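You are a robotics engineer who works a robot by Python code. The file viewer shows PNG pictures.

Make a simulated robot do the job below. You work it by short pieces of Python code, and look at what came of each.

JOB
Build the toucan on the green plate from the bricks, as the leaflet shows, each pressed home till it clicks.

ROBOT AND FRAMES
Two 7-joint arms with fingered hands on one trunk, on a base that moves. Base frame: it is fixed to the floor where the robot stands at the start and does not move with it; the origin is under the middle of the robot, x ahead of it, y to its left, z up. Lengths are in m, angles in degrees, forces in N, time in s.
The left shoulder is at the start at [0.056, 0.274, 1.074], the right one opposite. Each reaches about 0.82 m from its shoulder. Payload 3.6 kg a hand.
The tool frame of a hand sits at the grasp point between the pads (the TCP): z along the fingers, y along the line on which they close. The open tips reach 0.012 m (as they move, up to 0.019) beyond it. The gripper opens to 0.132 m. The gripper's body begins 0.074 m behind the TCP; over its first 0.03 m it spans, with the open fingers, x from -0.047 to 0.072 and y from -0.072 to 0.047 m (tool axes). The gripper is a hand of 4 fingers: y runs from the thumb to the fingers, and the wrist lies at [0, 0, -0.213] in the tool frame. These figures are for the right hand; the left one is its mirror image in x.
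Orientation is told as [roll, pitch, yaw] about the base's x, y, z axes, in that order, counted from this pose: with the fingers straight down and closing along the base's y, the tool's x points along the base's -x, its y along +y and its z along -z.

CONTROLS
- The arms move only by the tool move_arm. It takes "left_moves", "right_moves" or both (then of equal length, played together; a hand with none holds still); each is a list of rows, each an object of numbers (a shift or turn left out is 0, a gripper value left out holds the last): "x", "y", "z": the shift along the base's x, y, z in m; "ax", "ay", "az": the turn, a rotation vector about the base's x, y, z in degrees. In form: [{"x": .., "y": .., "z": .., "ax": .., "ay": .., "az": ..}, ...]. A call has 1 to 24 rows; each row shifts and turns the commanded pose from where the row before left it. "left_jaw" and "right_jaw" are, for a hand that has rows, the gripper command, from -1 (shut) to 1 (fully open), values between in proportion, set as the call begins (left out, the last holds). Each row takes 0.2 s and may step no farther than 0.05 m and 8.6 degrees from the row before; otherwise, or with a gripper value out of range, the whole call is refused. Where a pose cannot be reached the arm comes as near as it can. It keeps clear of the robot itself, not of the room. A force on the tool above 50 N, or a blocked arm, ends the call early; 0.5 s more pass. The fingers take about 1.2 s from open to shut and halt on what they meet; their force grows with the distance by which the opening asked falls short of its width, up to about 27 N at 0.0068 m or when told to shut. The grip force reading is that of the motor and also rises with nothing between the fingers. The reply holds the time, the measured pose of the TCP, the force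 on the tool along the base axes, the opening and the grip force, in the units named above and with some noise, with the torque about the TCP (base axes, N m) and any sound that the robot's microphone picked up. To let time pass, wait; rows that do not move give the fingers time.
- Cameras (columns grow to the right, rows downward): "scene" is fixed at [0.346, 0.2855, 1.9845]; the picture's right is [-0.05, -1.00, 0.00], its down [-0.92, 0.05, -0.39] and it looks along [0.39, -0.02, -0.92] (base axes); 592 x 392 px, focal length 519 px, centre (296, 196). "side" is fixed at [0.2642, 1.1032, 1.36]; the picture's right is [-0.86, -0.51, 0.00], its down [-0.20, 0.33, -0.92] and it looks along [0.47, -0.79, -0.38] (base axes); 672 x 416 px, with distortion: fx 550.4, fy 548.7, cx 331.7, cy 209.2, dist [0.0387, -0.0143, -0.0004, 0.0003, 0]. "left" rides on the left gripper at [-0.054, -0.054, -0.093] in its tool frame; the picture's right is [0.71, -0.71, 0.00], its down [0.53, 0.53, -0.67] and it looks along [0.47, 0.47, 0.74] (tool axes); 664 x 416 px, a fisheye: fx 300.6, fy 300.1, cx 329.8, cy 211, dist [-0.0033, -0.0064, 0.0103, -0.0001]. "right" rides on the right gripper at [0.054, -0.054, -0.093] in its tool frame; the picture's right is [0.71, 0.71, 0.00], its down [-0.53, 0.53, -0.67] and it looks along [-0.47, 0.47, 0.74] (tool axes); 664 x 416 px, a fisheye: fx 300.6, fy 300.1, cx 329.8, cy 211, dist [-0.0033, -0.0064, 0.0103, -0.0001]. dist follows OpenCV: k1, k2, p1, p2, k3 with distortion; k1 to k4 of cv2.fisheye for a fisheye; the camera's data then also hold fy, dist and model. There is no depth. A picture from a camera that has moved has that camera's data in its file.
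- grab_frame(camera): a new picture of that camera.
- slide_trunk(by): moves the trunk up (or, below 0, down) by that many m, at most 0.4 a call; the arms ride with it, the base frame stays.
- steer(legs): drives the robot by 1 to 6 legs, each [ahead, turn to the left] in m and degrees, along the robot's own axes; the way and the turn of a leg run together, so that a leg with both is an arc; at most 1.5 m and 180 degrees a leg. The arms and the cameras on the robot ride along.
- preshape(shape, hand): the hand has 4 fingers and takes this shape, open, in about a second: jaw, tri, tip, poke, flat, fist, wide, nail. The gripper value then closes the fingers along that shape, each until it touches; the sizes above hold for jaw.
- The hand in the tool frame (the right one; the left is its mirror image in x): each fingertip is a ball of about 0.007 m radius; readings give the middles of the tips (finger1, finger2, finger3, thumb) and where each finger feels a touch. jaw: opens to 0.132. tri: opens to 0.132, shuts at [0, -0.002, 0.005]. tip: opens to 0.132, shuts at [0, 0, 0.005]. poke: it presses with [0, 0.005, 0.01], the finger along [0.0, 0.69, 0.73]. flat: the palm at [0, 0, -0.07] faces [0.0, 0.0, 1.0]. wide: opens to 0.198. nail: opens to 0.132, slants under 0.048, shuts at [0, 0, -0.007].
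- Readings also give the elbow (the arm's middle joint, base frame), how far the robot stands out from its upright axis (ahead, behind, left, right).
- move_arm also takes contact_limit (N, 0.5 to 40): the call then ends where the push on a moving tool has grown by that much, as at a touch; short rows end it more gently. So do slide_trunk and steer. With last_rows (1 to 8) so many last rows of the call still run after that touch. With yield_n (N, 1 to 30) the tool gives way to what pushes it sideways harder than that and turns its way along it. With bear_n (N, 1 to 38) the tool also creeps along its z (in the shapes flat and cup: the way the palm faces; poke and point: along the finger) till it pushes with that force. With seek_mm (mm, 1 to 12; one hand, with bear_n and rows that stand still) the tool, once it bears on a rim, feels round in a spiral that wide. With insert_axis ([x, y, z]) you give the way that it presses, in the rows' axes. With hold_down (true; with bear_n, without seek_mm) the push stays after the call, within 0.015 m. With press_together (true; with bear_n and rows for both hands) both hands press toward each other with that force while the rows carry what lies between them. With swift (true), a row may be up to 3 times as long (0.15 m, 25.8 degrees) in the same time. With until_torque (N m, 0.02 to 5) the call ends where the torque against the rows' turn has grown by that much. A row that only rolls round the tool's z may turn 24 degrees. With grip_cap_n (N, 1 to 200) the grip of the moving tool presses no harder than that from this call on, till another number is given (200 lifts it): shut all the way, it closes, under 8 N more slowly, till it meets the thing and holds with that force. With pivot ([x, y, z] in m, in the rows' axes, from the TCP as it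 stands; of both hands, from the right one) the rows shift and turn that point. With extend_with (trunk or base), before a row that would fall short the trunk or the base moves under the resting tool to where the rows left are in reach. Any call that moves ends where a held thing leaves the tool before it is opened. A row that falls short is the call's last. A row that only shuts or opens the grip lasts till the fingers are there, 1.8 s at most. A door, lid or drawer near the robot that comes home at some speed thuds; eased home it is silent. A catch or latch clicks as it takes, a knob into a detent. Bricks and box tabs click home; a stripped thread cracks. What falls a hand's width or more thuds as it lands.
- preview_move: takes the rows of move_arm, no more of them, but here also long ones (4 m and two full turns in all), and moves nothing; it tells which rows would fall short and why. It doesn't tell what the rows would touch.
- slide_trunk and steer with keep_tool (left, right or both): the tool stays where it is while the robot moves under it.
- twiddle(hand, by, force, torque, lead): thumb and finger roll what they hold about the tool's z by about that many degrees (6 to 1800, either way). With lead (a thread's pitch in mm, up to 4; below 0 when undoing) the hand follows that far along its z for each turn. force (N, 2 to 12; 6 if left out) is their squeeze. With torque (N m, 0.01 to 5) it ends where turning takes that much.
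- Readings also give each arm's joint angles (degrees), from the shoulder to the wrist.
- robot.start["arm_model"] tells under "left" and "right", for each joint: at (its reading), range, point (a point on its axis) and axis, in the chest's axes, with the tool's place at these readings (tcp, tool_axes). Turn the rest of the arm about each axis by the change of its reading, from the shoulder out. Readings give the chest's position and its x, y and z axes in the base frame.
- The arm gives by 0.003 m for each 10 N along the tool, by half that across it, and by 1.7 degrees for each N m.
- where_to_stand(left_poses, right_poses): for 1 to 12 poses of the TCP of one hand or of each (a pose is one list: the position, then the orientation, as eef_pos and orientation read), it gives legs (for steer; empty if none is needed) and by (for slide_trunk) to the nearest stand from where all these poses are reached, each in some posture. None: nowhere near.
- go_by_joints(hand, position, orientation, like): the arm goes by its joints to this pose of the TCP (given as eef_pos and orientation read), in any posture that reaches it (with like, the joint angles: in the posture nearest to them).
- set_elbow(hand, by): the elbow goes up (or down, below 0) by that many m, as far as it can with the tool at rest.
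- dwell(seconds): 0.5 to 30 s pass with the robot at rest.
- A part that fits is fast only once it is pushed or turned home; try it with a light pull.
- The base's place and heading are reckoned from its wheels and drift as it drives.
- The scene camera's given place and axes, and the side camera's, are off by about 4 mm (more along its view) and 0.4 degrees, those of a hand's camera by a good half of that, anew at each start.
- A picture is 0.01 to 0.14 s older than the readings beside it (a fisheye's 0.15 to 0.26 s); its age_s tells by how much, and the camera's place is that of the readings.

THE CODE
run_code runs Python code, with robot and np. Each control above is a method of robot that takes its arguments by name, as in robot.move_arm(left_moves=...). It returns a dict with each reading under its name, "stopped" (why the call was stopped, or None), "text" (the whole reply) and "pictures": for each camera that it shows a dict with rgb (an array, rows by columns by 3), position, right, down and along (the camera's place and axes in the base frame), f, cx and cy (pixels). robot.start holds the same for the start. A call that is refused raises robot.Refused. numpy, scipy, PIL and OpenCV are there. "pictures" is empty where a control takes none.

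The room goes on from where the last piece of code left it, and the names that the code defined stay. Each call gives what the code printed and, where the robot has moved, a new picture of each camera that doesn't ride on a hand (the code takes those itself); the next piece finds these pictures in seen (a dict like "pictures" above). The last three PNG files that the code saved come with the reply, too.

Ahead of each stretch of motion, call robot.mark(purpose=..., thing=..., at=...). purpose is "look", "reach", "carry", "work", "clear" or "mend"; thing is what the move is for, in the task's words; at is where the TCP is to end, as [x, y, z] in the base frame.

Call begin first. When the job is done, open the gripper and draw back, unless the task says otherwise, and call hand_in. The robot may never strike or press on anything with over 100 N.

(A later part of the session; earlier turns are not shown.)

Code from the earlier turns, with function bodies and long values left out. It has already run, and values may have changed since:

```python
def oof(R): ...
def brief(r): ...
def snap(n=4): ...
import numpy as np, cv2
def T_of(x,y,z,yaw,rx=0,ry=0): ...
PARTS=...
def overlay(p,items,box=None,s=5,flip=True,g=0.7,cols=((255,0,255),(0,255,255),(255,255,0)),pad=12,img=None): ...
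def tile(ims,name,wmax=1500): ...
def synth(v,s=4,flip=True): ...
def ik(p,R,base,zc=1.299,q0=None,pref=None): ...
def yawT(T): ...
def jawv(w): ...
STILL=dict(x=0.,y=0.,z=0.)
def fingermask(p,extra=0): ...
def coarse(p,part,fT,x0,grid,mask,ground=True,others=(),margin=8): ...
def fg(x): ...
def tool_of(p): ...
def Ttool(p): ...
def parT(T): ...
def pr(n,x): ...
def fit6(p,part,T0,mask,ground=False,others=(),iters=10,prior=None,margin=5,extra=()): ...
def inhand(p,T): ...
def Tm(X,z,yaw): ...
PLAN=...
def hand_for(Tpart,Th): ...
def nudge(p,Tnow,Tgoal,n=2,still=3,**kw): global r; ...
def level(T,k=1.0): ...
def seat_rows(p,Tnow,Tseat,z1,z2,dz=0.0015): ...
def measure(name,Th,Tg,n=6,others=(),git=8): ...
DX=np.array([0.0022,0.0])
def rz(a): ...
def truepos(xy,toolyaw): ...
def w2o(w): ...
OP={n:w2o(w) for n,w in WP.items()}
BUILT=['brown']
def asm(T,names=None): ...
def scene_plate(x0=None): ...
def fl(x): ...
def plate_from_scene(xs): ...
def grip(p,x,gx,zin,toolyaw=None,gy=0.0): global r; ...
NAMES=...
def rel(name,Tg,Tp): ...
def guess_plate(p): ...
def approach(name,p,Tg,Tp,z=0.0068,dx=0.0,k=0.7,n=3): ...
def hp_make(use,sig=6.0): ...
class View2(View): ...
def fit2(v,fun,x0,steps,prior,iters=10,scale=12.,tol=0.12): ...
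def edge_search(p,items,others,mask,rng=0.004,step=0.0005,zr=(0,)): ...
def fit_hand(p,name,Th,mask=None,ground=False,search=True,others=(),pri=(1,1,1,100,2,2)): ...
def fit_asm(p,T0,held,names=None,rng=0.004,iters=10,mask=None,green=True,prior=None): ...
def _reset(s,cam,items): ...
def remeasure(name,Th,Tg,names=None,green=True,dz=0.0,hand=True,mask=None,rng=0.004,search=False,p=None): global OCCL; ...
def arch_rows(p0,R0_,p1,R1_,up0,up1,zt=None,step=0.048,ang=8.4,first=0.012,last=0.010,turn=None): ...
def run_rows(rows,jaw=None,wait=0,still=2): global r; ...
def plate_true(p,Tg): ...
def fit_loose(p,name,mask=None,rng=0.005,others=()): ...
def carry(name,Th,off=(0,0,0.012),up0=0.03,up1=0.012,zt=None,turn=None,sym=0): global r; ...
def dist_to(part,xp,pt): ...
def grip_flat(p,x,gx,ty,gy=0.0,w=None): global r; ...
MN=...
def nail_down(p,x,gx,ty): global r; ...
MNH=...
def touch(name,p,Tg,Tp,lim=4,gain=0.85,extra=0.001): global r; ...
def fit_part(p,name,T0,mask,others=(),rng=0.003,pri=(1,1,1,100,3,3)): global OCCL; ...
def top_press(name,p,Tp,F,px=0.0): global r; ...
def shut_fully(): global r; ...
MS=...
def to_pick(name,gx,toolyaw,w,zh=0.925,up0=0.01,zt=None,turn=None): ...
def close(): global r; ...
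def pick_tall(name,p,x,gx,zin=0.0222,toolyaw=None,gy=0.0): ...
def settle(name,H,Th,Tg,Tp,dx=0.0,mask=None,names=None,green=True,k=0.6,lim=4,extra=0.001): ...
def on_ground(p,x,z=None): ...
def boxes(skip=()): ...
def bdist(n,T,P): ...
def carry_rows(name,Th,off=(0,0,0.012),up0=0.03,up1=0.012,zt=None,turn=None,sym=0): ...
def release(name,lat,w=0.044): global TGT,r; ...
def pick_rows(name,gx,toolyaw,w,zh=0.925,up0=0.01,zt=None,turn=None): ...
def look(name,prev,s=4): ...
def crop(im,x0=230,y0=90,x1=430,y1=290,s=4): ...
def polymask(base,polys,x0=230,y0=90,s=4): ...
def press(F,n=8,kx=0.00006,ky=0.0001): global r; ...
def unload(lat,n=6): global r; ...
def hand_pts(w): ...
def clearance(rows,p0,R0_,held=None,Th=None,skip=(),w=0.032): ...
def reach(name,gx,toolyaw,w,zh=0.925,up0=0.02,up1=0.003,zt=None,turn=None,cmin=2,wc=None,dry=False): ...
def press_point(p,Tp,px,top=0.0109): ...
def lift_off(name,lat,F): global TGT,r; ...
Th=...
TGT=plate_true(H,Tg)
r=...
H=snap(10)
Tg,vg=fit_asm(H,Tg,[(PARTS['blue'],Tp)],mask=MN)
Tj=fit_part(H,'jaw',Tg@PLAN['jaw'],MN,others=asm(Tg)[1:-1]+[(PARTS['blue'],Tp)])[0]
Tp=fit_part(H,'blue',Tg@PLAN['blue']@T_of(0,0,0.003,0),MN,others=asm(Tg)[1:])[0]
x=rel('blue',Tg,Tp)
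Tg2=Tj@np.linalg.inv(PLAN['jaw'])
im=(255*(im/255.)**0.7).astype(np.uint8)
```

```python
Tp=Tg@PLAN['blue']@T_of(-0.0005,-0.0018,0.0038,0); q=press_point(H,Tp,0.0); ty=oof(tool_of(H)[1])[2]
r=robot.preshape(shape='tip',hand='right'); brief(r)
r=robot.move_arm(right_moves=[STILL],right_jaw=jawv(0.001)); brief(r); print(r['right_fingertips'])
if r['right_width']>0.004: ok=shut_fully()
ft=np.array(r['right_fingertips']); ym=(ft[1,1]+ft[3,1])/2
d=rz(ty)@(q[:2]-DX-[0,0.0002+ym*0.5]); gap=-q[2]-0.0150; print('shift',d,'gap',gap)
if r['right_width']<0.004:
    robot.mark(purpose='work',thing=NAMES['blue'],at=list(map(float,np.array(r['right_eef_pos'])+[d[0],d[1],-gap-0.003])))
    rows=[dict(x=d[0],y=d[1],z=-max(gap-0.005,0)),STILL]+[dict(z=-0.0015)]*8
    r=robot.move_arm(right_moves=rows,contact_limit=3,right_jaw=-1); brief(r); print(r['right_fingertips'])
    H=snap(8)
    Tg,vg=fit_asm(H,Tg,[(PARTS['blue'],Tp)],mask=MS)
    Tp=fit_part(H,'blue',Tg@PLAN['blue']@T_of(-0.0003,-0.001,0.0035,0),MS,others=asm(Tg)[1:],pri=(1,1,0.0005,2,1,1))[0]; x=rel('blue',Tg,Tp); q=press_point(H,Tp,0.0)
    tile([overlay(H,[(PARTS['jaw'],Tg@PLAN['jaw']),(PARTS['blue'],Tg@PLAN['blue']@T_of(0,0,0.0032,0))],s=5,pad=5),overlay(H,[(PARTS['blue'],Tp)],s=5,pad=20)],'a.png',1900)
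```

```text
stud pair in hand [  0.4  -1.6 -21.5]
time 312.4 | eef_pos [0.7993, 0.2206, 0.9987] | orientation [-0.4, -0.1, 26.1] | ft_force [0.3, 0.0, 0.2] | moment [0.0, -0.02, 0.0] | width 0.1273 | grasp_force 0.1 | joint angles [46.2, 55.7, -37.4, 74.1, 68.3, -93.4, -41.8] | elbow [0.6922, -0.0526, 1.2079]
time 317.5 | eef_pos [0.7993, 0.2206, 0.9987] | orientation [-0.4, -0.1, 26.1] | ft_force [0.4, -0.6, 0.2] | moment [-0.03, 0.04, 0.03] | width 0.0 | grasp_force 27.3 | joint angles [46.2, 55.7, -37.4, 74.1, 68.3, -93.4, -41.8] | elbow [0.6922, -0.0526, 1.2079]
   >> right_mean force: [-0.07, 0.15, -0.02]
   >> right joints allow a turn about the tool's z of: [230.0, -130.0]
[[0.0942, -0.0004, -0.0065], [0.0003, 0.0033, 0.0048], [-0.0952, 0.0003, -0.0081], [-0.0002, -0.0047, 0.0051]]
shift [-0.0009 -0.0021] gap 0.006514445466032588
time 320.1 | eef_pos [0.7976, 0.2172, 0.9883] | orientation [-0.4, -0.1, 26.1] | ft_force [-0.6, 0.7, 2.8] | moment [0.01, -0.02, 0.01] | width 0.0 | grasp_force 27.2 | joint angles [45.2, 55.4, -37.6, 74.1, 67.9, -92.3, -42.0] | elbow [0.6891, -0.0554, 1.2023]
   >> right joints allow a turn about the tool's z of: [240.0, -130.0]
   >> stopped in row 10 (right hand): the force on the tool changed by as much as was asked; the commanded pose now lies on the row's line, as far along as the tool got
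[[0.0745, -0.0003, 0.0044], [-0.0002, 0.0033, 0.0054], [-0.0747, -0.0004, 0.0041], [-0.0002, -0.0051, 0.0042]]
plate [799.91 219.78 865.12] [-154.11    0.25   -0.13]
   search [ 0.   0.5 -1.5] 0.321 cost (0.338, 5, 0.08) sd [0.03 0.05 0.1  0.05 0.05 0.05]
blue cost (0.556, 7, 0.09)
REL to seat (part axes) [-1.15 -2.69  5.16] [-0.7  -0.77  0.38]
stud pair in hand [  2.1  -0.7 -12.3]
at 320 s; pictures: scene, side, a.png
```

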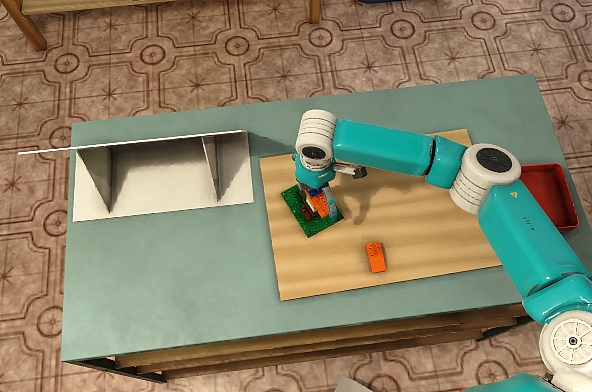

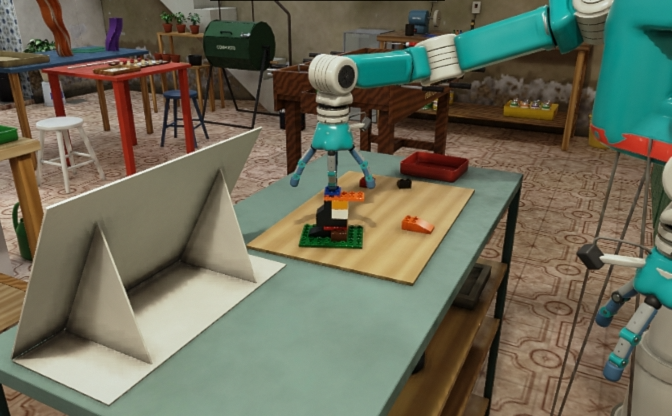

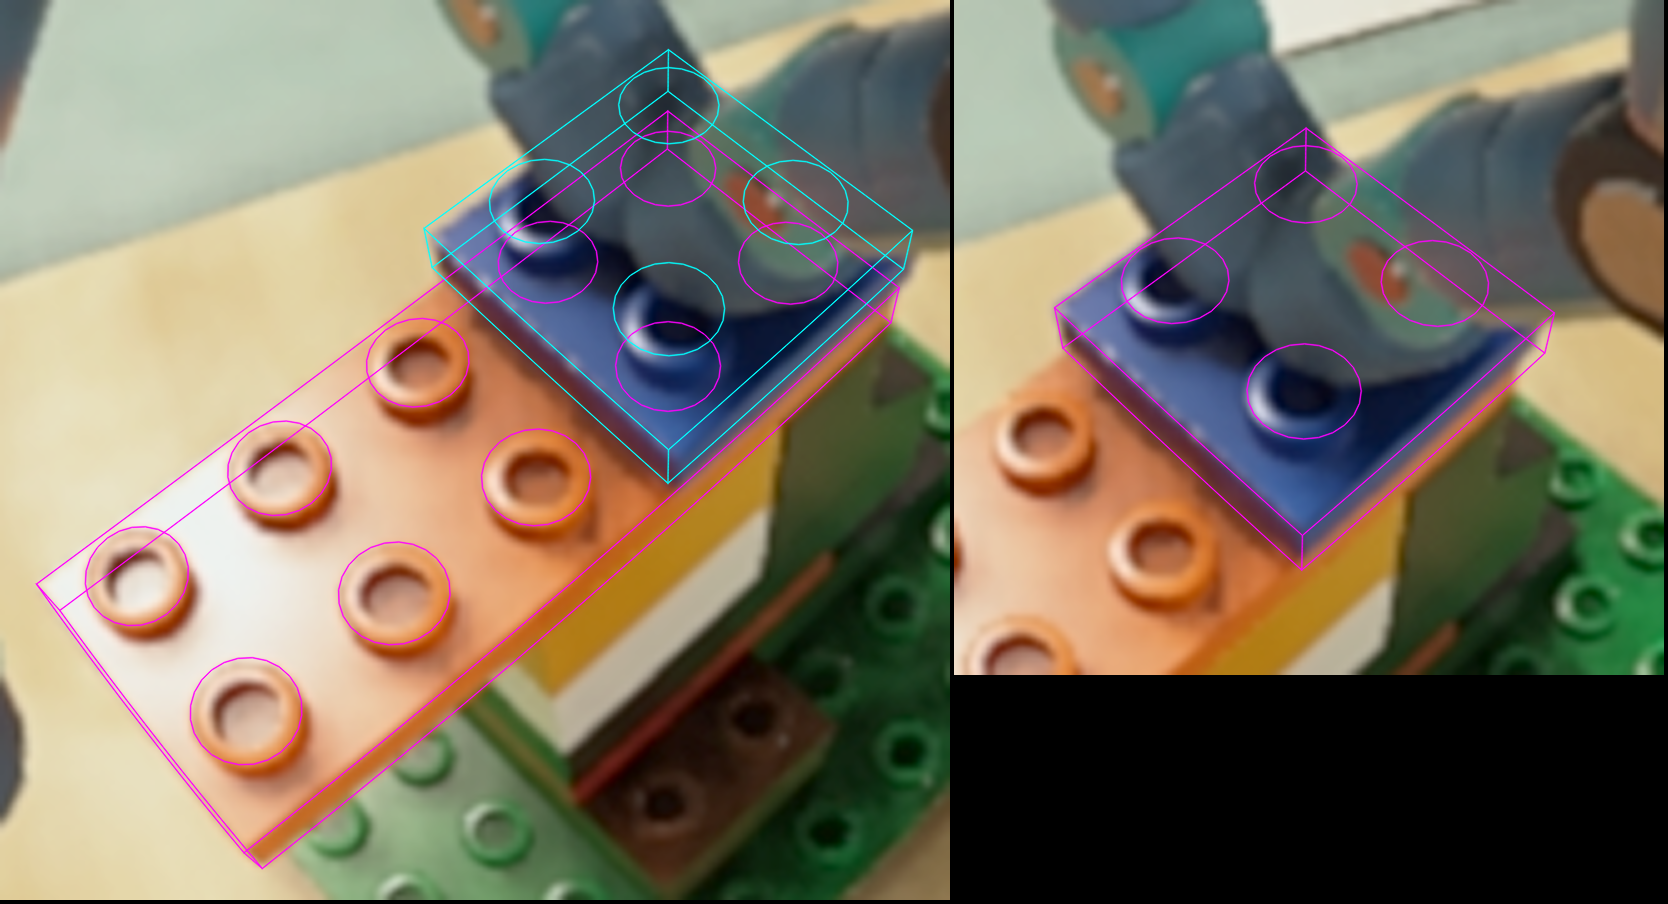

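```python
d=rz(26)@[0.0007,0.0026]
r=robot.move_arm(right_moves=[dict(x=d[0]/3,y=d[1]/3)]*3+[STILL]*2,bear_n=1.5); brief(r); print(r['right_fingertips'])
def see_blue(z=0.0035):
    global H,Tg,Tp,q
    H=snap(8)
    Tg,vg=fit_asm(H,Tg,[(PARTS['blue'],Tp)],mask=MS)
    Tp=fit_part(H,'blue',Tg@PLAN['blue']@T_of(-0.0003,-0.0005,z,0),MS,others=asm(Tg)[1:],pri=(1,1,0.0008,2,1,1))[0]; x=rel('blue',Tg,Tp); q=press_point(H,Tp,0.0)
    tile([overlay(H,[(PARTS['jaw'],Tg@PLAN['jaw']),(PARTS['blue'],Tg@PLAN['blue']@T_of(0,0,z,0))],s=5,pad=5),overlay(H,[(PARTS['blue'],Tp)],s=5,pad=20)],'a.png',1900)
    return x
x=see_blue(0.0032)
```

```text
time 321.6 | eef_pos [0.7975, 0.2204, 0.9894] | orientation [-0.4, -0.1, 26.1] | ft_force [-0.2, 0.3, 1.4] | moment [0.0, -0.02, 0.0] | width 0.0 | grasp_force 18.9 | joint angles [45.5, 55.0, -37.7, 73.8, 67.7, -92.4, -41.8] | elbow [0.6909, -0.0491, 1.2027]
   >> right_mean force: [0.37, -0.42, 1.9]
   >> right joints allow a turn about the tool's z of: [240.0, -130.0]
[[0.0744, -0.0004, 0.0045], [-0.0002, 0.0033, 0.0054], [-0.075, 0.0002, 0.005], [-0.0002, -0.0051, 0.0042]]
plate [800.24 221.62 864.42] [-154.      0.34   -0.1 ]
   search [ 0.5  2.  -0.8] 0.324 cost (0.332, 4, 0.04) sd [0.03 0.05 0.1  0.05 0.06 0.05]
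blue cost (0.594, 6, 0.09)
REL to seat (part axes) [0.25 0.09 2.57] [-0.31 -0.84  0.08]
stud pair in hand [  2.9  -0.3 -14.9]
at 322 s; pictures: scene, side, a.png
```

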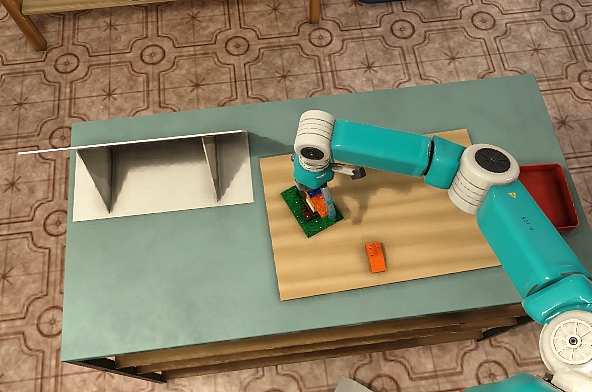

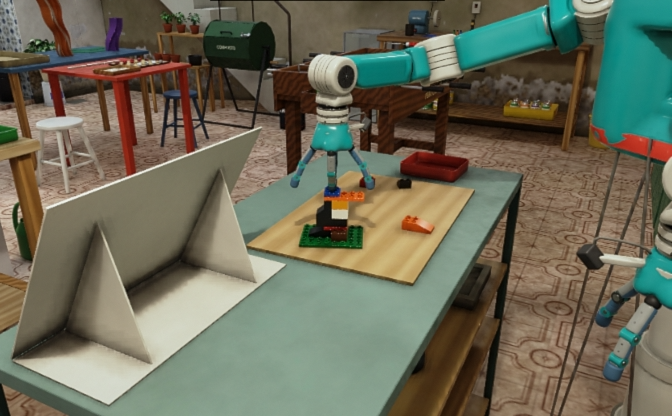

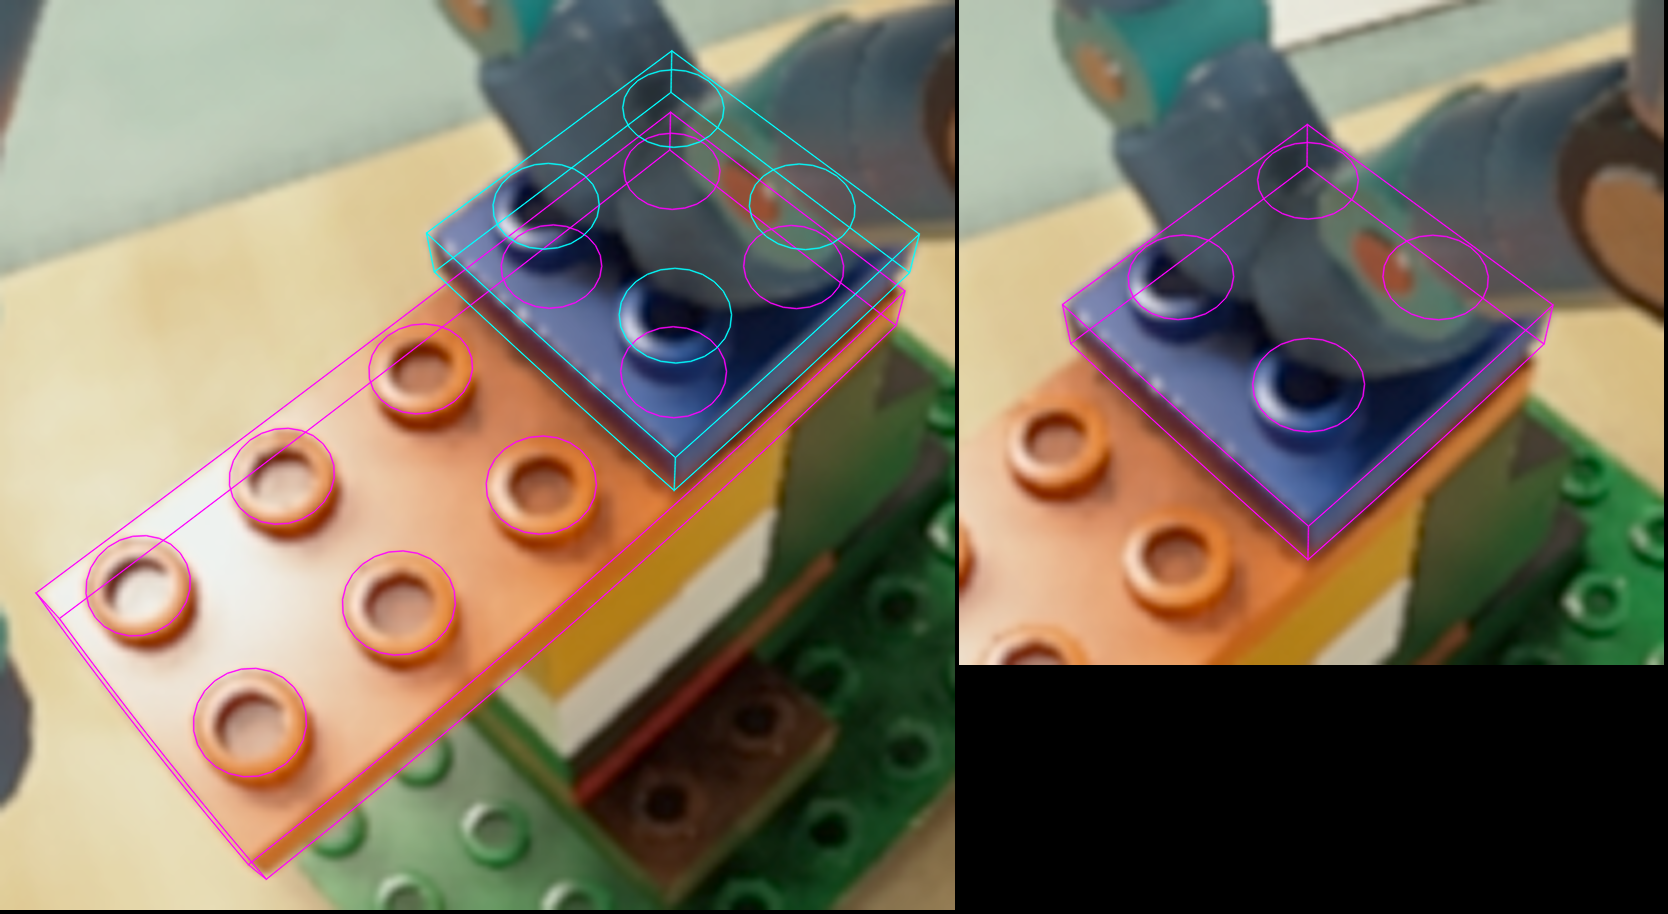

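```python
clicked,lat=press(26,kx=0.00005,ky=0.00007)
x=see_blue(0.0); print(clicked)
```

```text
time 323.6 | eef_pos [0.7967, 0.2209, 0.9832] | orientation [0.2, -1.0, 26.1] | ft_force [0.8, 1.1, 25.7] | moment [-0.02, 0.05, -0.02] | width 0.0 | grasp_force 27.0 | joint angles [44.9, 54.7, -37.6, 73.6, 67.0, -91.0, -42.1] | elbow [0.6907, -0.0498, 1.2009]
   >> right_mean force: [1.18, 0.7, 25.16]
   >> right joints allow a turn about the tool's z of: [280.0, -130.0]
   >> heard: click
[[0.0759, 0.0001, 0.0034], [0.0001, 0.0019, 0.0035], [-0.0744, -0.0002, 0.0044], [-0.0002, -0.0051, 0.0042]]
plate [800.62 219.67 863.73] [-154.15    0.45   -0.13]
   search [ 0. -2.  0.] 0.321 cost (0.369, 5, 0.03) sd [0.03 0.05 0.1  0.05 0.05 0.05]
blue cost (0.448, 7, 0.04)
REL to seat (part axes) [ 0.77  0.52 -1.17] [-0.03 -0.   -0.22]
stud pair in hand [  3.1  -1.3 -13.5]
True
at 324 s; pictures: scene, side, a.png
```

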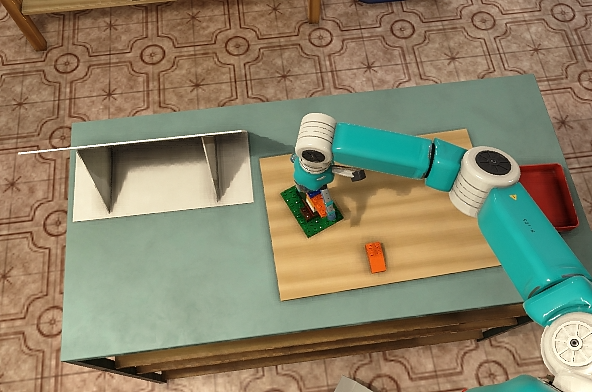

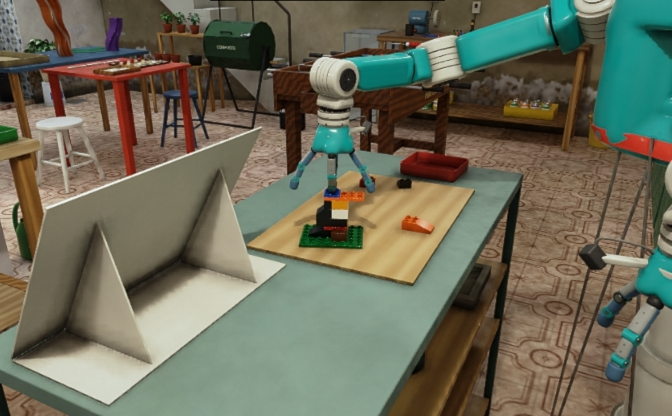

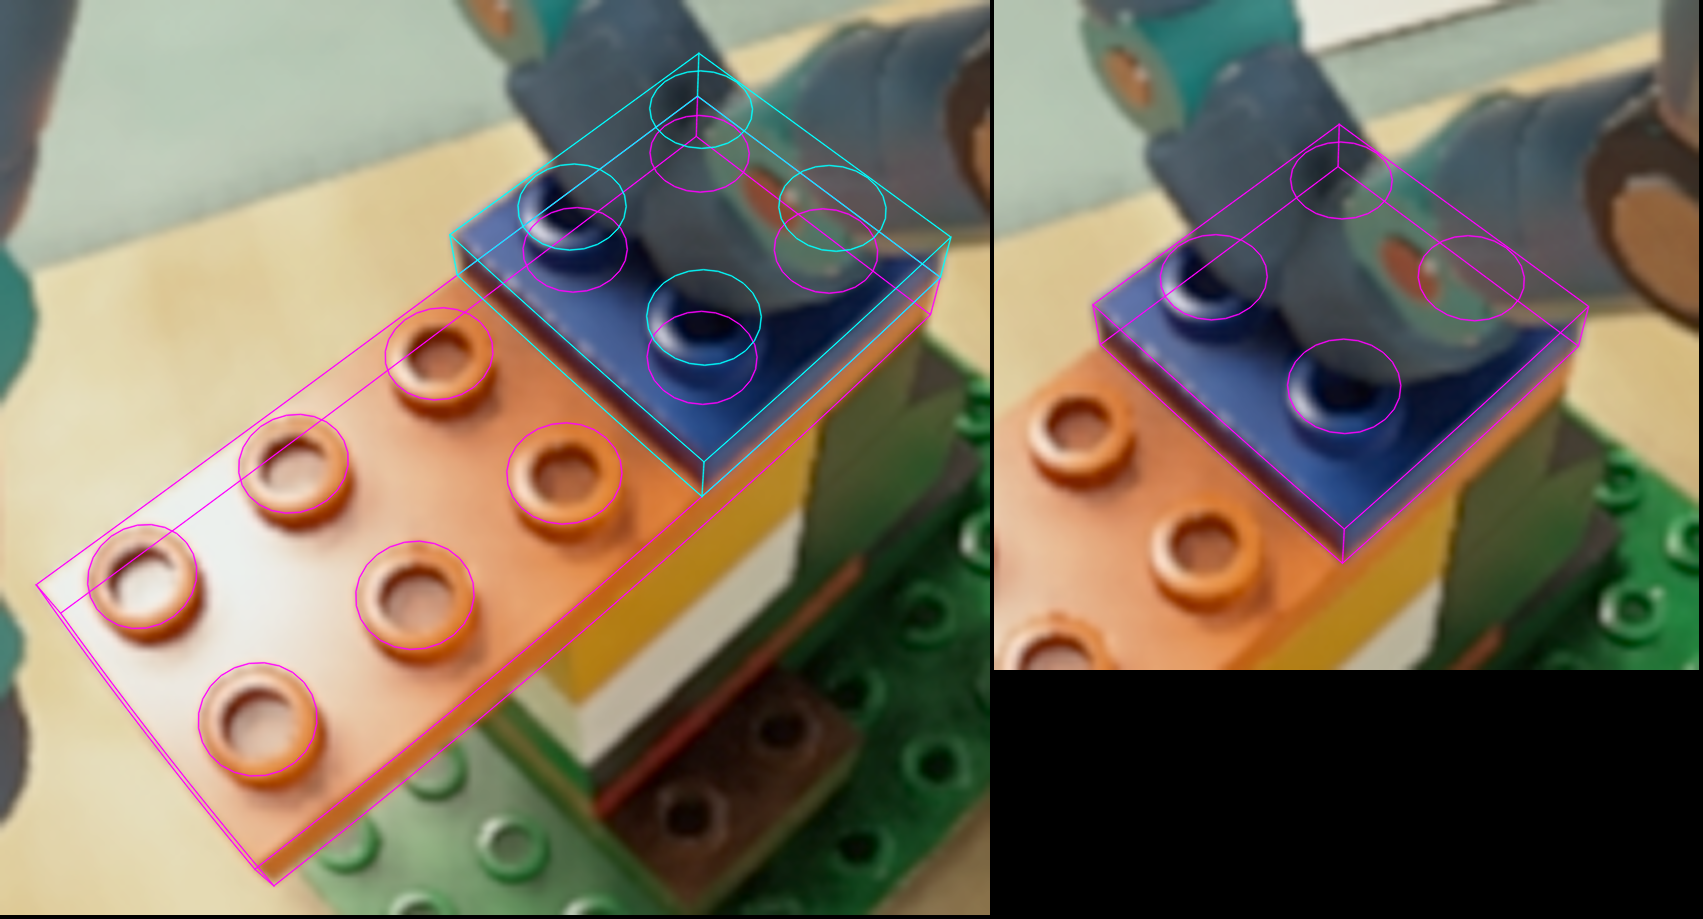

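```python
def lift_off(name,lat,F,up=(0.008,)):
    global r,TGT
    TGT=plate_true(H,Tg); BUILT.append(name); print(parT(TGT))
    p=np.array(r['right_eef_pos']); u=0.00062*F
    robot.mark(purpose='clear',thing=NAMES[name],at=list(map(float,p+[0,0,sum(up)])))
    r=robot.move_arm(right_moves=[dict(x=lat[0]/3,y=lat[1]/3,z=u/3)]*3+[dict(z=k) for k in up]); brief(r)
    return r['stopped'] is None and abs(r['right_ft_force'][2])<2
if lift_off('blue',lat,26,up=(0.010,)):
    ok=reach('slopeA',-0.002,-51,0.046,up0=0.012,up1=0.01,zt=1.02,cmin=3)
    if ok:
        H=snap(6); x,v=fit_loose(H,'slopeA'); x=on_ground(H,x); pr('slopeA',x)
        tile([H['rgb'],synth(v,2),overlay(H,[(PARTS['slopeA'],T_of(*x))],s=4,pad=25)],'a.png',1900)
```

```text
[   0.7986    0.2187    0.8638 -154.1476    0.        0.    ]
time 324.7 | eef_pos [0.7971, 0.22, 0.9945] | orientation [0.1, -0.2, 26.2] | ft_force [-0.2, -0.2, -0.3] | moment [0.01, 0.0, -0.03] | width 0.0 | grasp_force 26.9 | joint angles [45.6, 55.5, -37.2, 74.5, 68.0, -93.0, -41.6] | elbow [0.6912, -0.0527, 1.2053]
   >> right joints allow a turn about the tool's z of: [230.0, -130.0]
near: {('hand', 'blue'): (15.6, 0, 10)} of 11
13 rows
time 327.4 | eef_pos [0.7932, -0.1378, 0.9245] | orientation [-0.3, 0.1, -51.3] | ft_force [0.1, -0.1, 0.3] | moment [0.0, -0.06, -0.02] | width 0.046 | grasp_force 0.1 | joint angles [-32.8, 84.4, 2.5, 97.3, 83.7, -62.0, 14.2] | elbow [0.6212, -0.3206, 1.2753]
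   >> right_mean force: [0.29, 0.0, -0.49]
   >> right joints allow a turn about the tool's z of: [160.0, -180.0]
slopeA [ 795.4  -141.4   861.75] [-52.2]
(0.102, 8, 0.1) 0.432 vs guess [ 0.4 -1.6] -1.2
slopeA [ 794.32 -141.22  863.8 ] [-52.2]
at 327 s; pictures: scene, side, a.png
```

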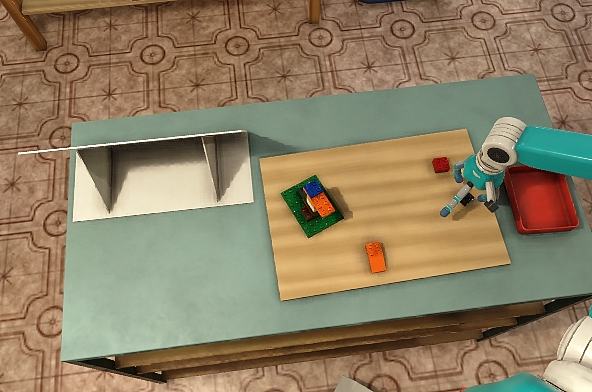

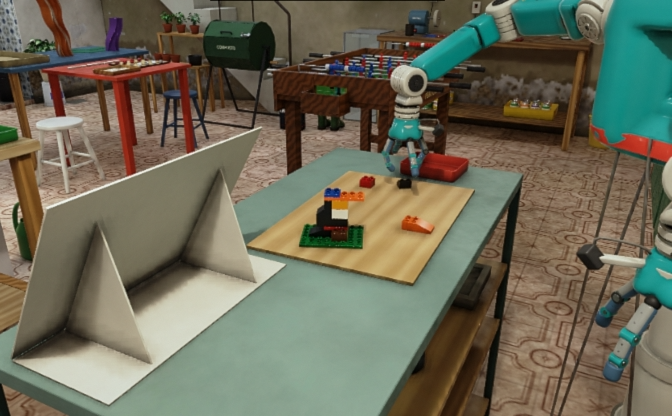

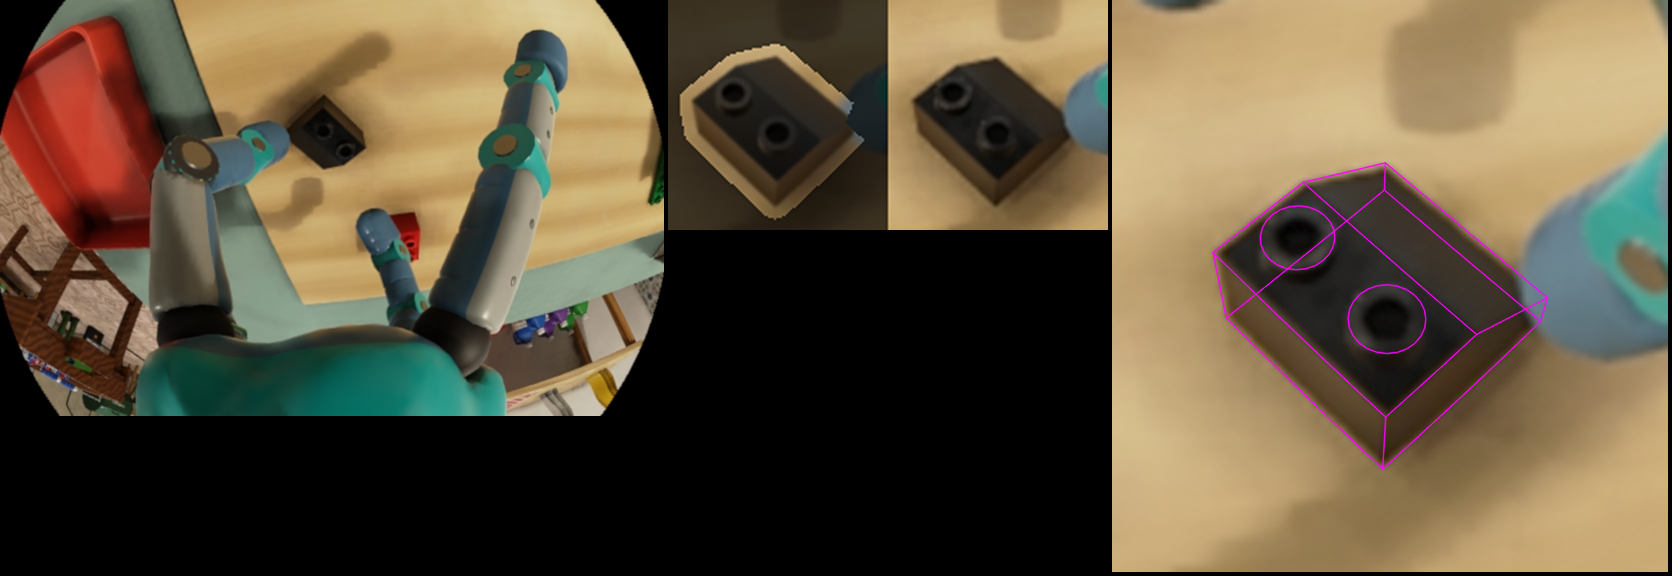

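```python
S=seen['scene']
def sray(S,u,v,z):
    d=np.array(S['along'])+np.array(S['right'])*(u-S['cx'])/S['f']+np.array(S['down'])*(v-S['cy'])/S['f']; c=np.array(S['position']); return c+d*(z-c[2])/d[2]
for uv in[(503,168),(517,234),(560,164),(579,228)]: print(uv,sray(S,*uv,0.895)[:2],sray(S,*uv,0.88)[:2])
print('spare',sray(S,441,164,0.885)[:2],OP['spare'][:2])
g=x[:2]+rz(x[3])@[-0.002,0]-rz(x[3])@DX; print(g,g+rz(x[3])@[0.095,0],g+rz(x[3])@[0.076,0])
```

```text
(503, 168) [ 0.8553 -0.2238] [ 0.8623 -0.2309]
(517, 234) [ 0.6927 -0.2215] [ 0.6975 -0.2284]
(560, 164) [ 0.859  -0.3594] [ 0.8661 -0.3683]
(579, 228) [ 0.6999 -0.3622] [ 0.7047 -0.3712]
spare [ 0.8776 -0.0842] [ 0.8772 -0.0966]
[ 0.7917 -0.1379] [ 0.85  -0.213] [ 0.8383 -0.198 ]
at 327 s; pictures: none, as the robot has not moved
```

```python
ok,Th=pick_tall('slopeA',H,x,-0.001)
if ok:
    kw=dict(off=(0,0,0.0115),up0=0.05,up1=0.012,zt=1.05)
    c=carry_rows('slopeA',Th,**kw)
    if c>4:
        ok=carry('slopeA',Th,**kw)
        H=snap(6); H,Th,Tg,Tp=remeasure('slopeA',Th,guess_plate(H),p=H)
        tile([H['rgb'],overlay(H,[(PARTS['jaw'],Tg@PLAN['jaw']),(PARTS['blue'],Tg@PLAN['blue']),(PARTS['slopeA'],Tp)],s=4,pad=10)],'a.png',1900)
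```

```text
time 328.2 | eef_pos [0.7899, -0.1384, 0.884] | orientation [0.3, 0.0, -51.9] | ft_force [-0.2, 0.5, 0.0] | moment [0.01, -0.01, 0.03] | width 0.046 | grasp_force 0.2 | joint angles [-27.2, 79.4, -4.4, 94.1, 78.7, -60.0, 14.4] | elbow [0.617, -0.3211, 1.2473]
   >> right joints allow a turn about the tool's z of: [270.0, -180.0]
time 329.7 | eef_pos [0.7897, -0.1385, 0.8842] | orientation [0.3, 0.0, -51.9] | ft_force [-0.3, -0.1, -0.6] | moment [0.0, 0.01, -0.02] | width 0.0284 | grasp_force 27.3 | joint angles [-27.3, 79.4, -4.3, 94.1, 78.7, -60.0, 14.4] | elbow [0.617, -0.3211, 1.2473]
   >> right_mean force: [-0.04, -0.07, 0.35]
   >> right_touch: [-, [-0.0005, 0.0173, 0.0048], -, [0.0001, -0.0143, 0.0037]]
   >> right joints allow a turn about the tool's z of: [270.0, -180.0]
[[0.0894, 0.0007, -0.0034], [-0.0001, 0.0198, 0.0046], [-0.0894, 0.0003, -0.0045], [0.0, -0.0176, 0.0041]]
in hand [  4.94   1.85 -21.57] [-0.2  -0.22  0.28]
   cost (0.085, 10, 0.19) sd [0.19 0.3  0.32 0.33 0.48 0.26]
to [0.797  0.2158 0.9993] 26.05064016711643
near: {('hand', 'jaw'): (19.9, 12, 10), ('held', 'jaw'): (14.4, 12), ('hand', 'blue'): (13.6, 12, 10), ('held', 'blue'): (8.0, 12)} of 13
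to [0.797  0.2158 0.9993] 26.05064016711643
16 rows
time 333.1 | eef_pos [0.7943, 0.2165, 1.0004] | orientation [0.0, -0.3, 26.0] | ft_force [0.6, -0.2, 0.3] | moment [0.03, 0.01, 0.02] | width 0.0285 | grasp_force 27.1 | joint angles [45.8, 57.0, -38.3, 76.3, 69.5, -92.6, -40.2] | elbow [0.6955, -0.0555, 1.2104]
   >> right_mean force: [-0.06, 0.11, 0.02]
   >> right_touch: [-, [0.0002, 0.0168, 0.0045], -, [0.0004, -0.0148, 0.0042]]
   >> right joints allow a turn about the tool's z of: [230.0, -130.0]
plate [801.01 218.49 863.99] [-154.1     0.4    -0.18]
   search [ 0.  -1.   1.5] 0.313 cost (0.321, 7, 0.06) sd [0.03 0.06 0.11 0.06 0.06 0.05]
in hand [  4.86   1.32 -21.16] [-0.7  -0.84  0.29]
   cost (0.235, 7, 0.07) sd [0.12 0.14 0.19 0.27 0.28 0.23]
REL to seat (part axes) [-1.58  1.63 12.61] [-0.81 -0.51 -0.2 ]
at 333 s; pictures: scene, side, b.png, a.png
```

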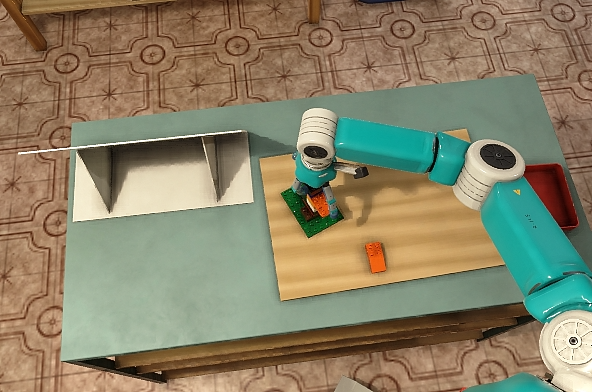

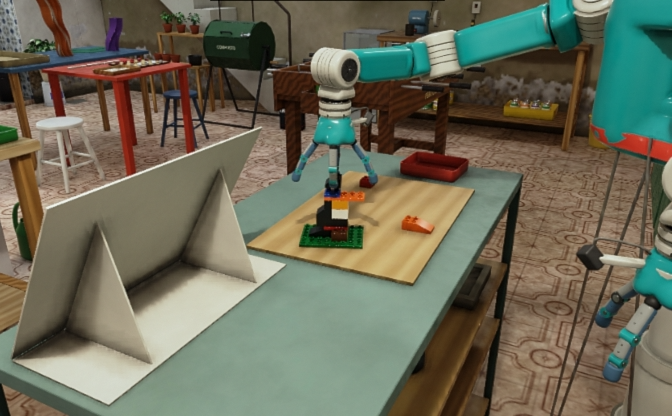

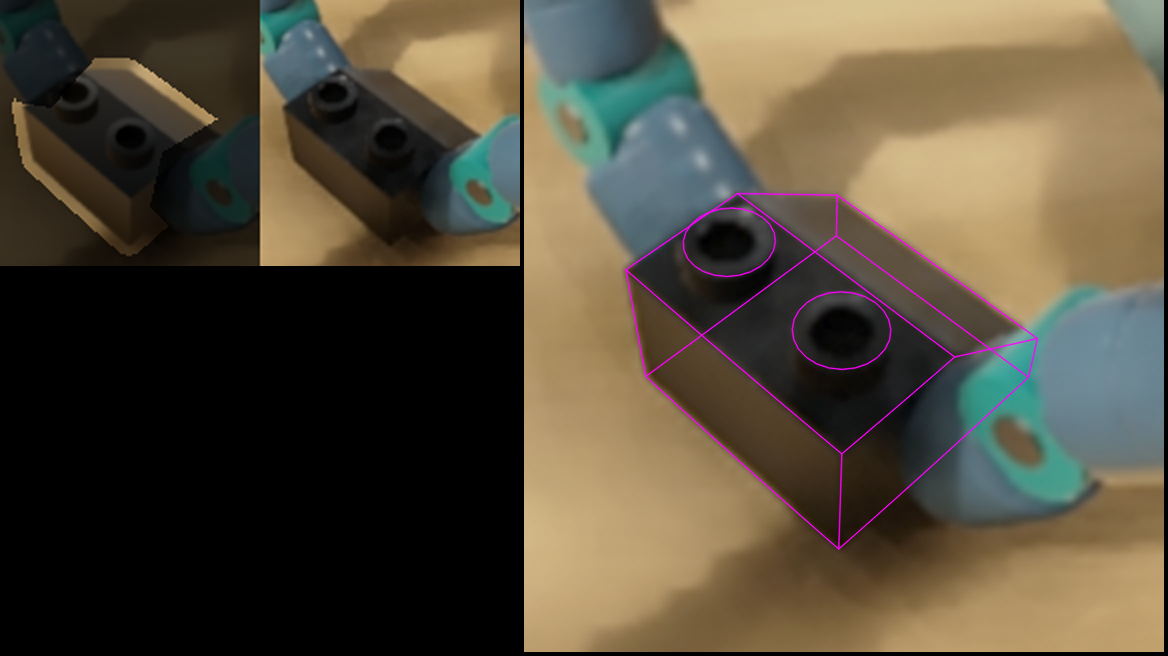

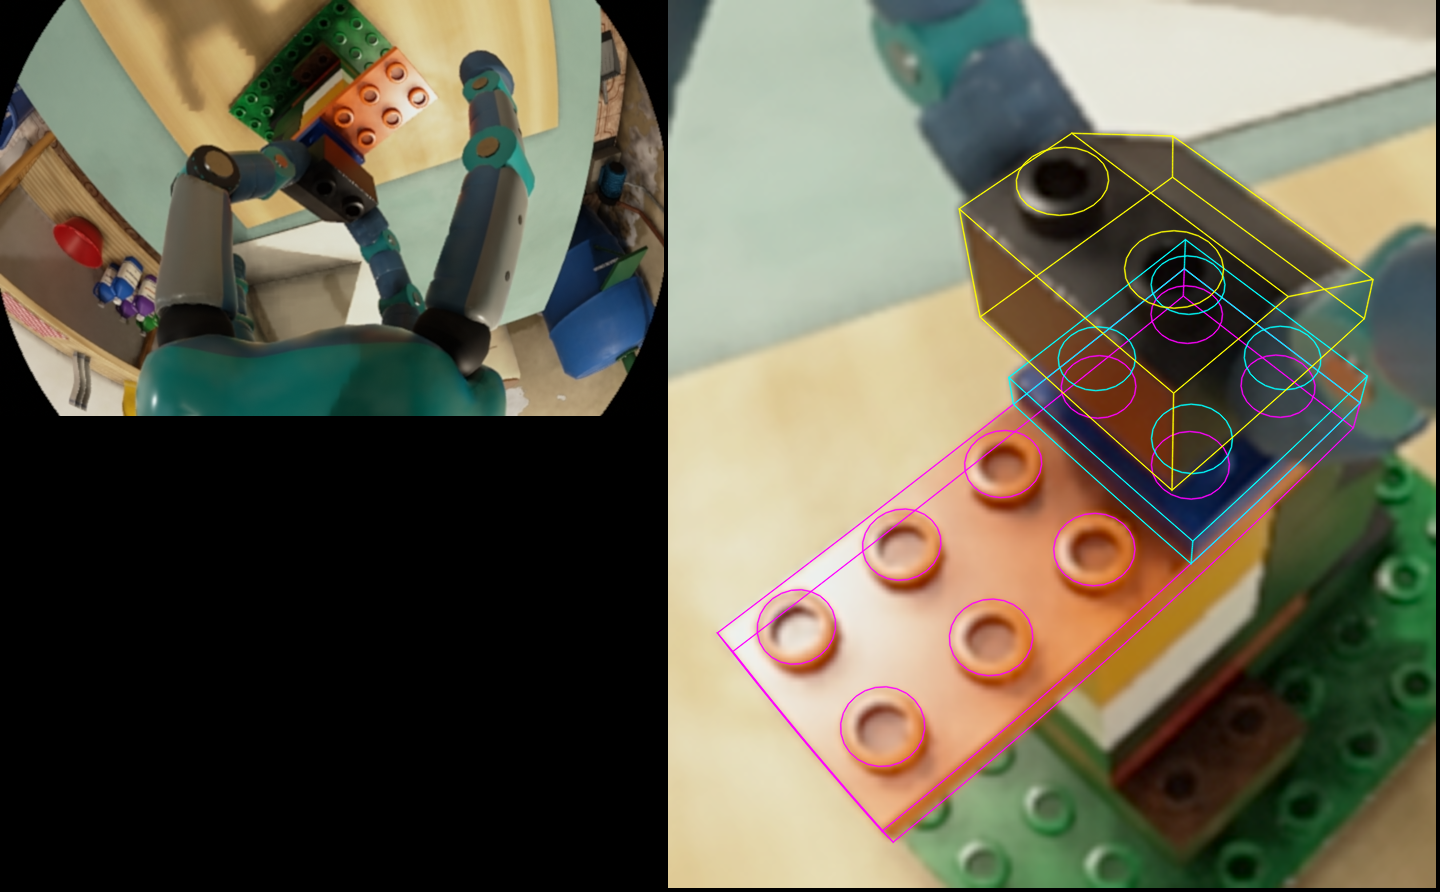

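```python
ok,H,Th,Tg,Tp=settle('slopeA',H,Th,Tg,Tp,k=0.0)
print(ok); look('slopeA',['jaw','blue'])
```

```text
shift [ 2.19 -0.87 -5.4 ] turn [-0.    0.01  0.81]
time 334.4 | eef_pos [0.7974, 0.2148, 0.9937] | orientation [0.0, -0.2, 26.4] | ft_force [0.2, -0.2, -0.2] | moment [0.04, -0.02, -0.02] | width 0.0285 | grasp_force 27.6 | joint angles [45.5, 56.7, -38.5, 75.2, 69.3, -91.9, -41.6] | elbow [0.6945, -0.0553, 1.2121]
   >> right_mean force: [0.01, 0.13, 0.08]
   >> right_touch: [-, [-0.0001, 0.0165, 0.0042], -, [0.0004, -0.0147, 0.0039]]
   >> right joints allow a turn about the tool's z of: [230.0, -130.0]
plate [800.16 219.72 864.07] [-154.16    0.38   -0.14]
   search [-1.   1.   0.8] 0.329 cost (0.334, 5, 0.02) sd [0.03 0.05 0.1  0.05 0.06 0.05]
in hand [  5.09   1.81 -21.61] [-0.47 -0.21  0.32]
   cost (0.274, 6, 0.04) sd [0.14 0.19 0.23 0.26 0.32 0.23]
REL to seat (part axes) [ 1.6  -1.37  6.24] [ 0.06  0.07 -0.03]
correction [-1.74  0.46 -0.44] -0.06
time 336.7 | eef_pos [0.7965, 0.2166, 0.9904] | orientation [0.0, -0.2, 26.4] | ft_force [1.0, 0.9, 2.7] | moment [0.04, -0.02, -0.02] | width 0.0287 | grasp_force 26.4 | joint angles [45.2, 56.4, -38.6, 75.2, 69.0, -91.4, -41.5] | elbow [0.6946, -0.0535, 1.2081]
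   >> right_touch: [-, [-0.0002, 0.0157, 0.0043], -, [0.0002, -0.0154, 0.0034]]
   >> right joints allow a turn about the tool's z of: [230.0, -130.0]
   >> stopped in row 8 (right hand): the force on the tool changed by as much as was asked; the commanded pose now lies on the row's line, as far along as the tool got
plate [798.57 219.47 864.22] [-154.24    0.42   -0.19]
   search [-1.5  0.   0. ] 0.333 cost (0.336, 3, 0.08) sd [0.03 0.05 0.1  0.05 0.05 0.05]
in hand [  5.22   2.27 -21.69] [0.09 0.46 0.6 ]
   cost (0.27, 10, 0.17) sd [0.16 0.2  0.25 0.32 0.39 0.25]
REL to seat (part axes) [1.13 0.19 2.01] [0.68 0.86 0.19]
True
at 337 s; pictures: scene, side, a.png
```

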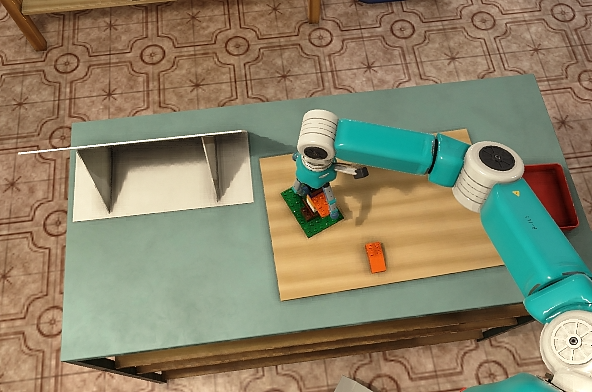

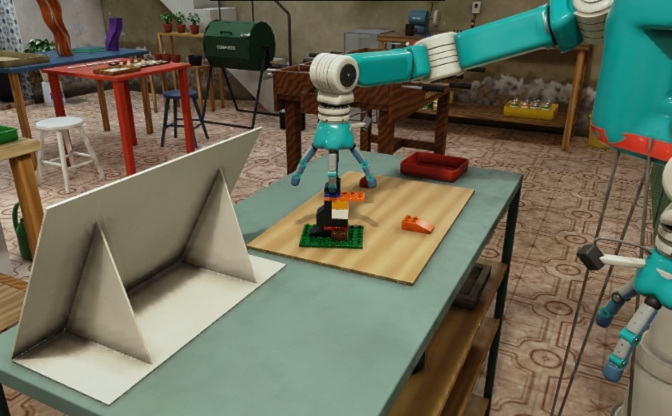

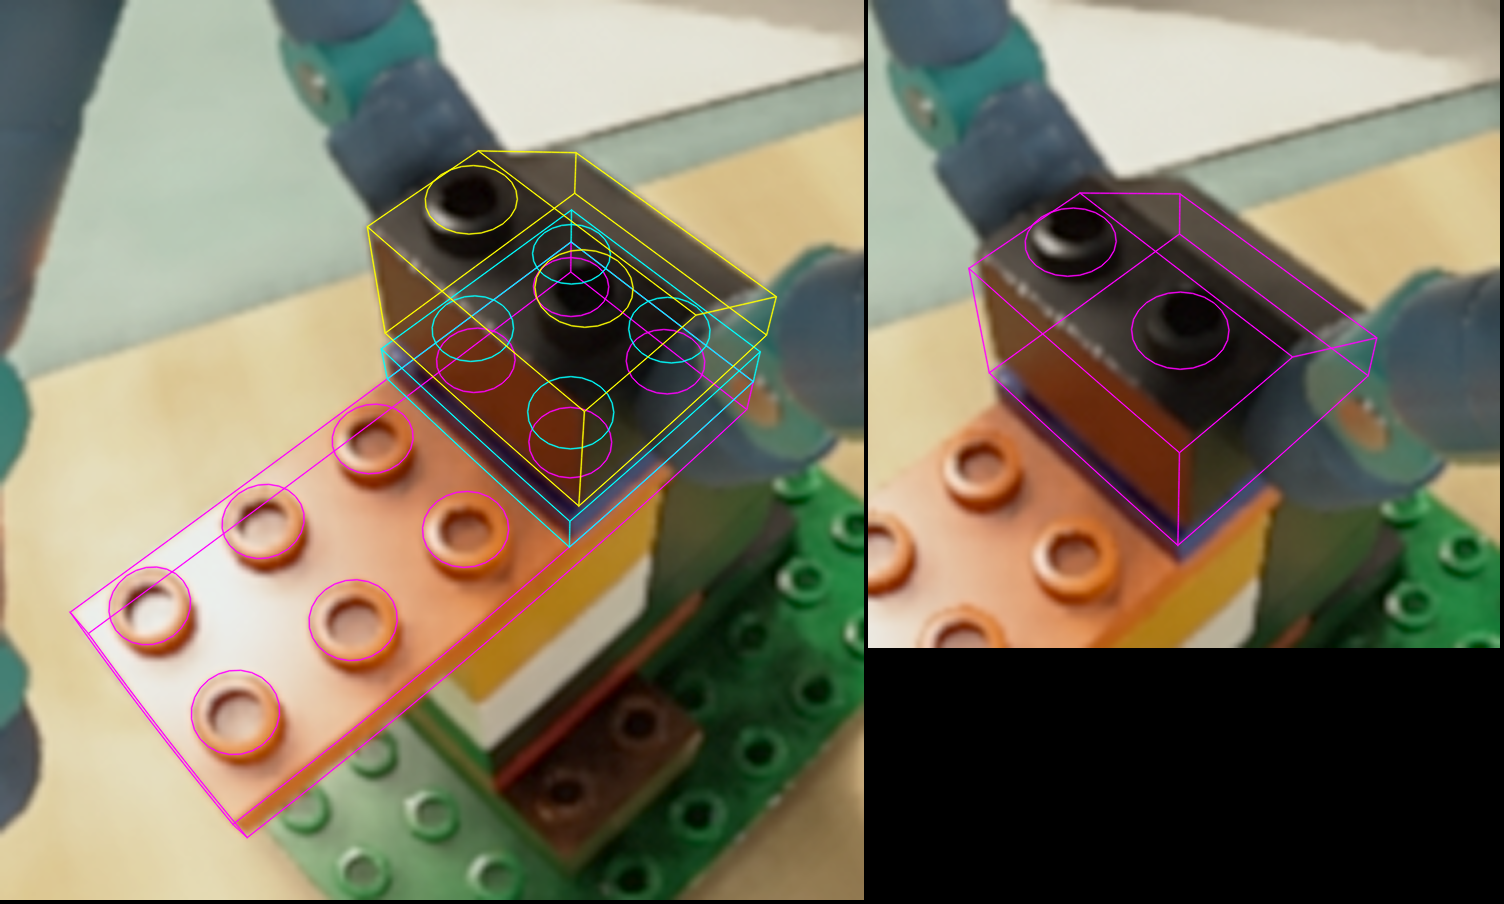

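```python
robot.mark(purpose='work',thing=NAMES['slopeA'],at=[0.7965,0.2166,0.985])
clicked,lat=press(26,kx=0.00005,ky=0.00007)
H,Th,Tg,Tp=remeasure('slopeA',Th,Tg,dz=0.002,search=True)
print(clicked); look('slopeA',['jaw','blue'])
```

```text
time 338.5 | eef_pos [0.7968, 0.2159, 0.9863] | orientation [0.3, -1.0, 26.3] | ft_force [1.0, -2.2, 28.6] | moment [0.02, 0.05, 0.04] | width 0.0308 | grasp_force 27.1 | joint angles [44.7, 56.2, -38.5, 75.0, 68.4, -90.4, -41.7] | elbow [0.691, -0.0572, 1.2042]
   >> right_mean force: [0.94, 0.15, 24.73]
   >> right_touch: [-, [-0.0006, 0.0166, 0.0026], -, [0.0001, -0.015, 0.0024]]
   >> right joints allow a turn about the tool's z of: [280.0, -130.0]
[[0.0745, -0.0005, 0.0047], [-0.0004, 0.0197, 0.003], [-0.0755, 0.0004, 0.0038], [0.0002, -0.018, 0.003]]
plate [800.04 219.43 863.39] [-154.35    0.3    -0.14]
   search [ 1.5  0.  -0.8] 0.335 cost (0.355, 5, 0.02) sd [0.03 0.05 0.09 0.05 0.05 0.04]
in hand [  5.49   2.56 -19.5 ] [-0.09  0.22  1.32]
   cost (0.23, 7, 0.09) sd [0.14 0.2  0.22 0.31 0.33 0.24]
REL to seat (part axes) [1.14 0.36 1.71] [0.55 0.86 0.26]
False
at 339 s; pictures: scene, side, a.png
```

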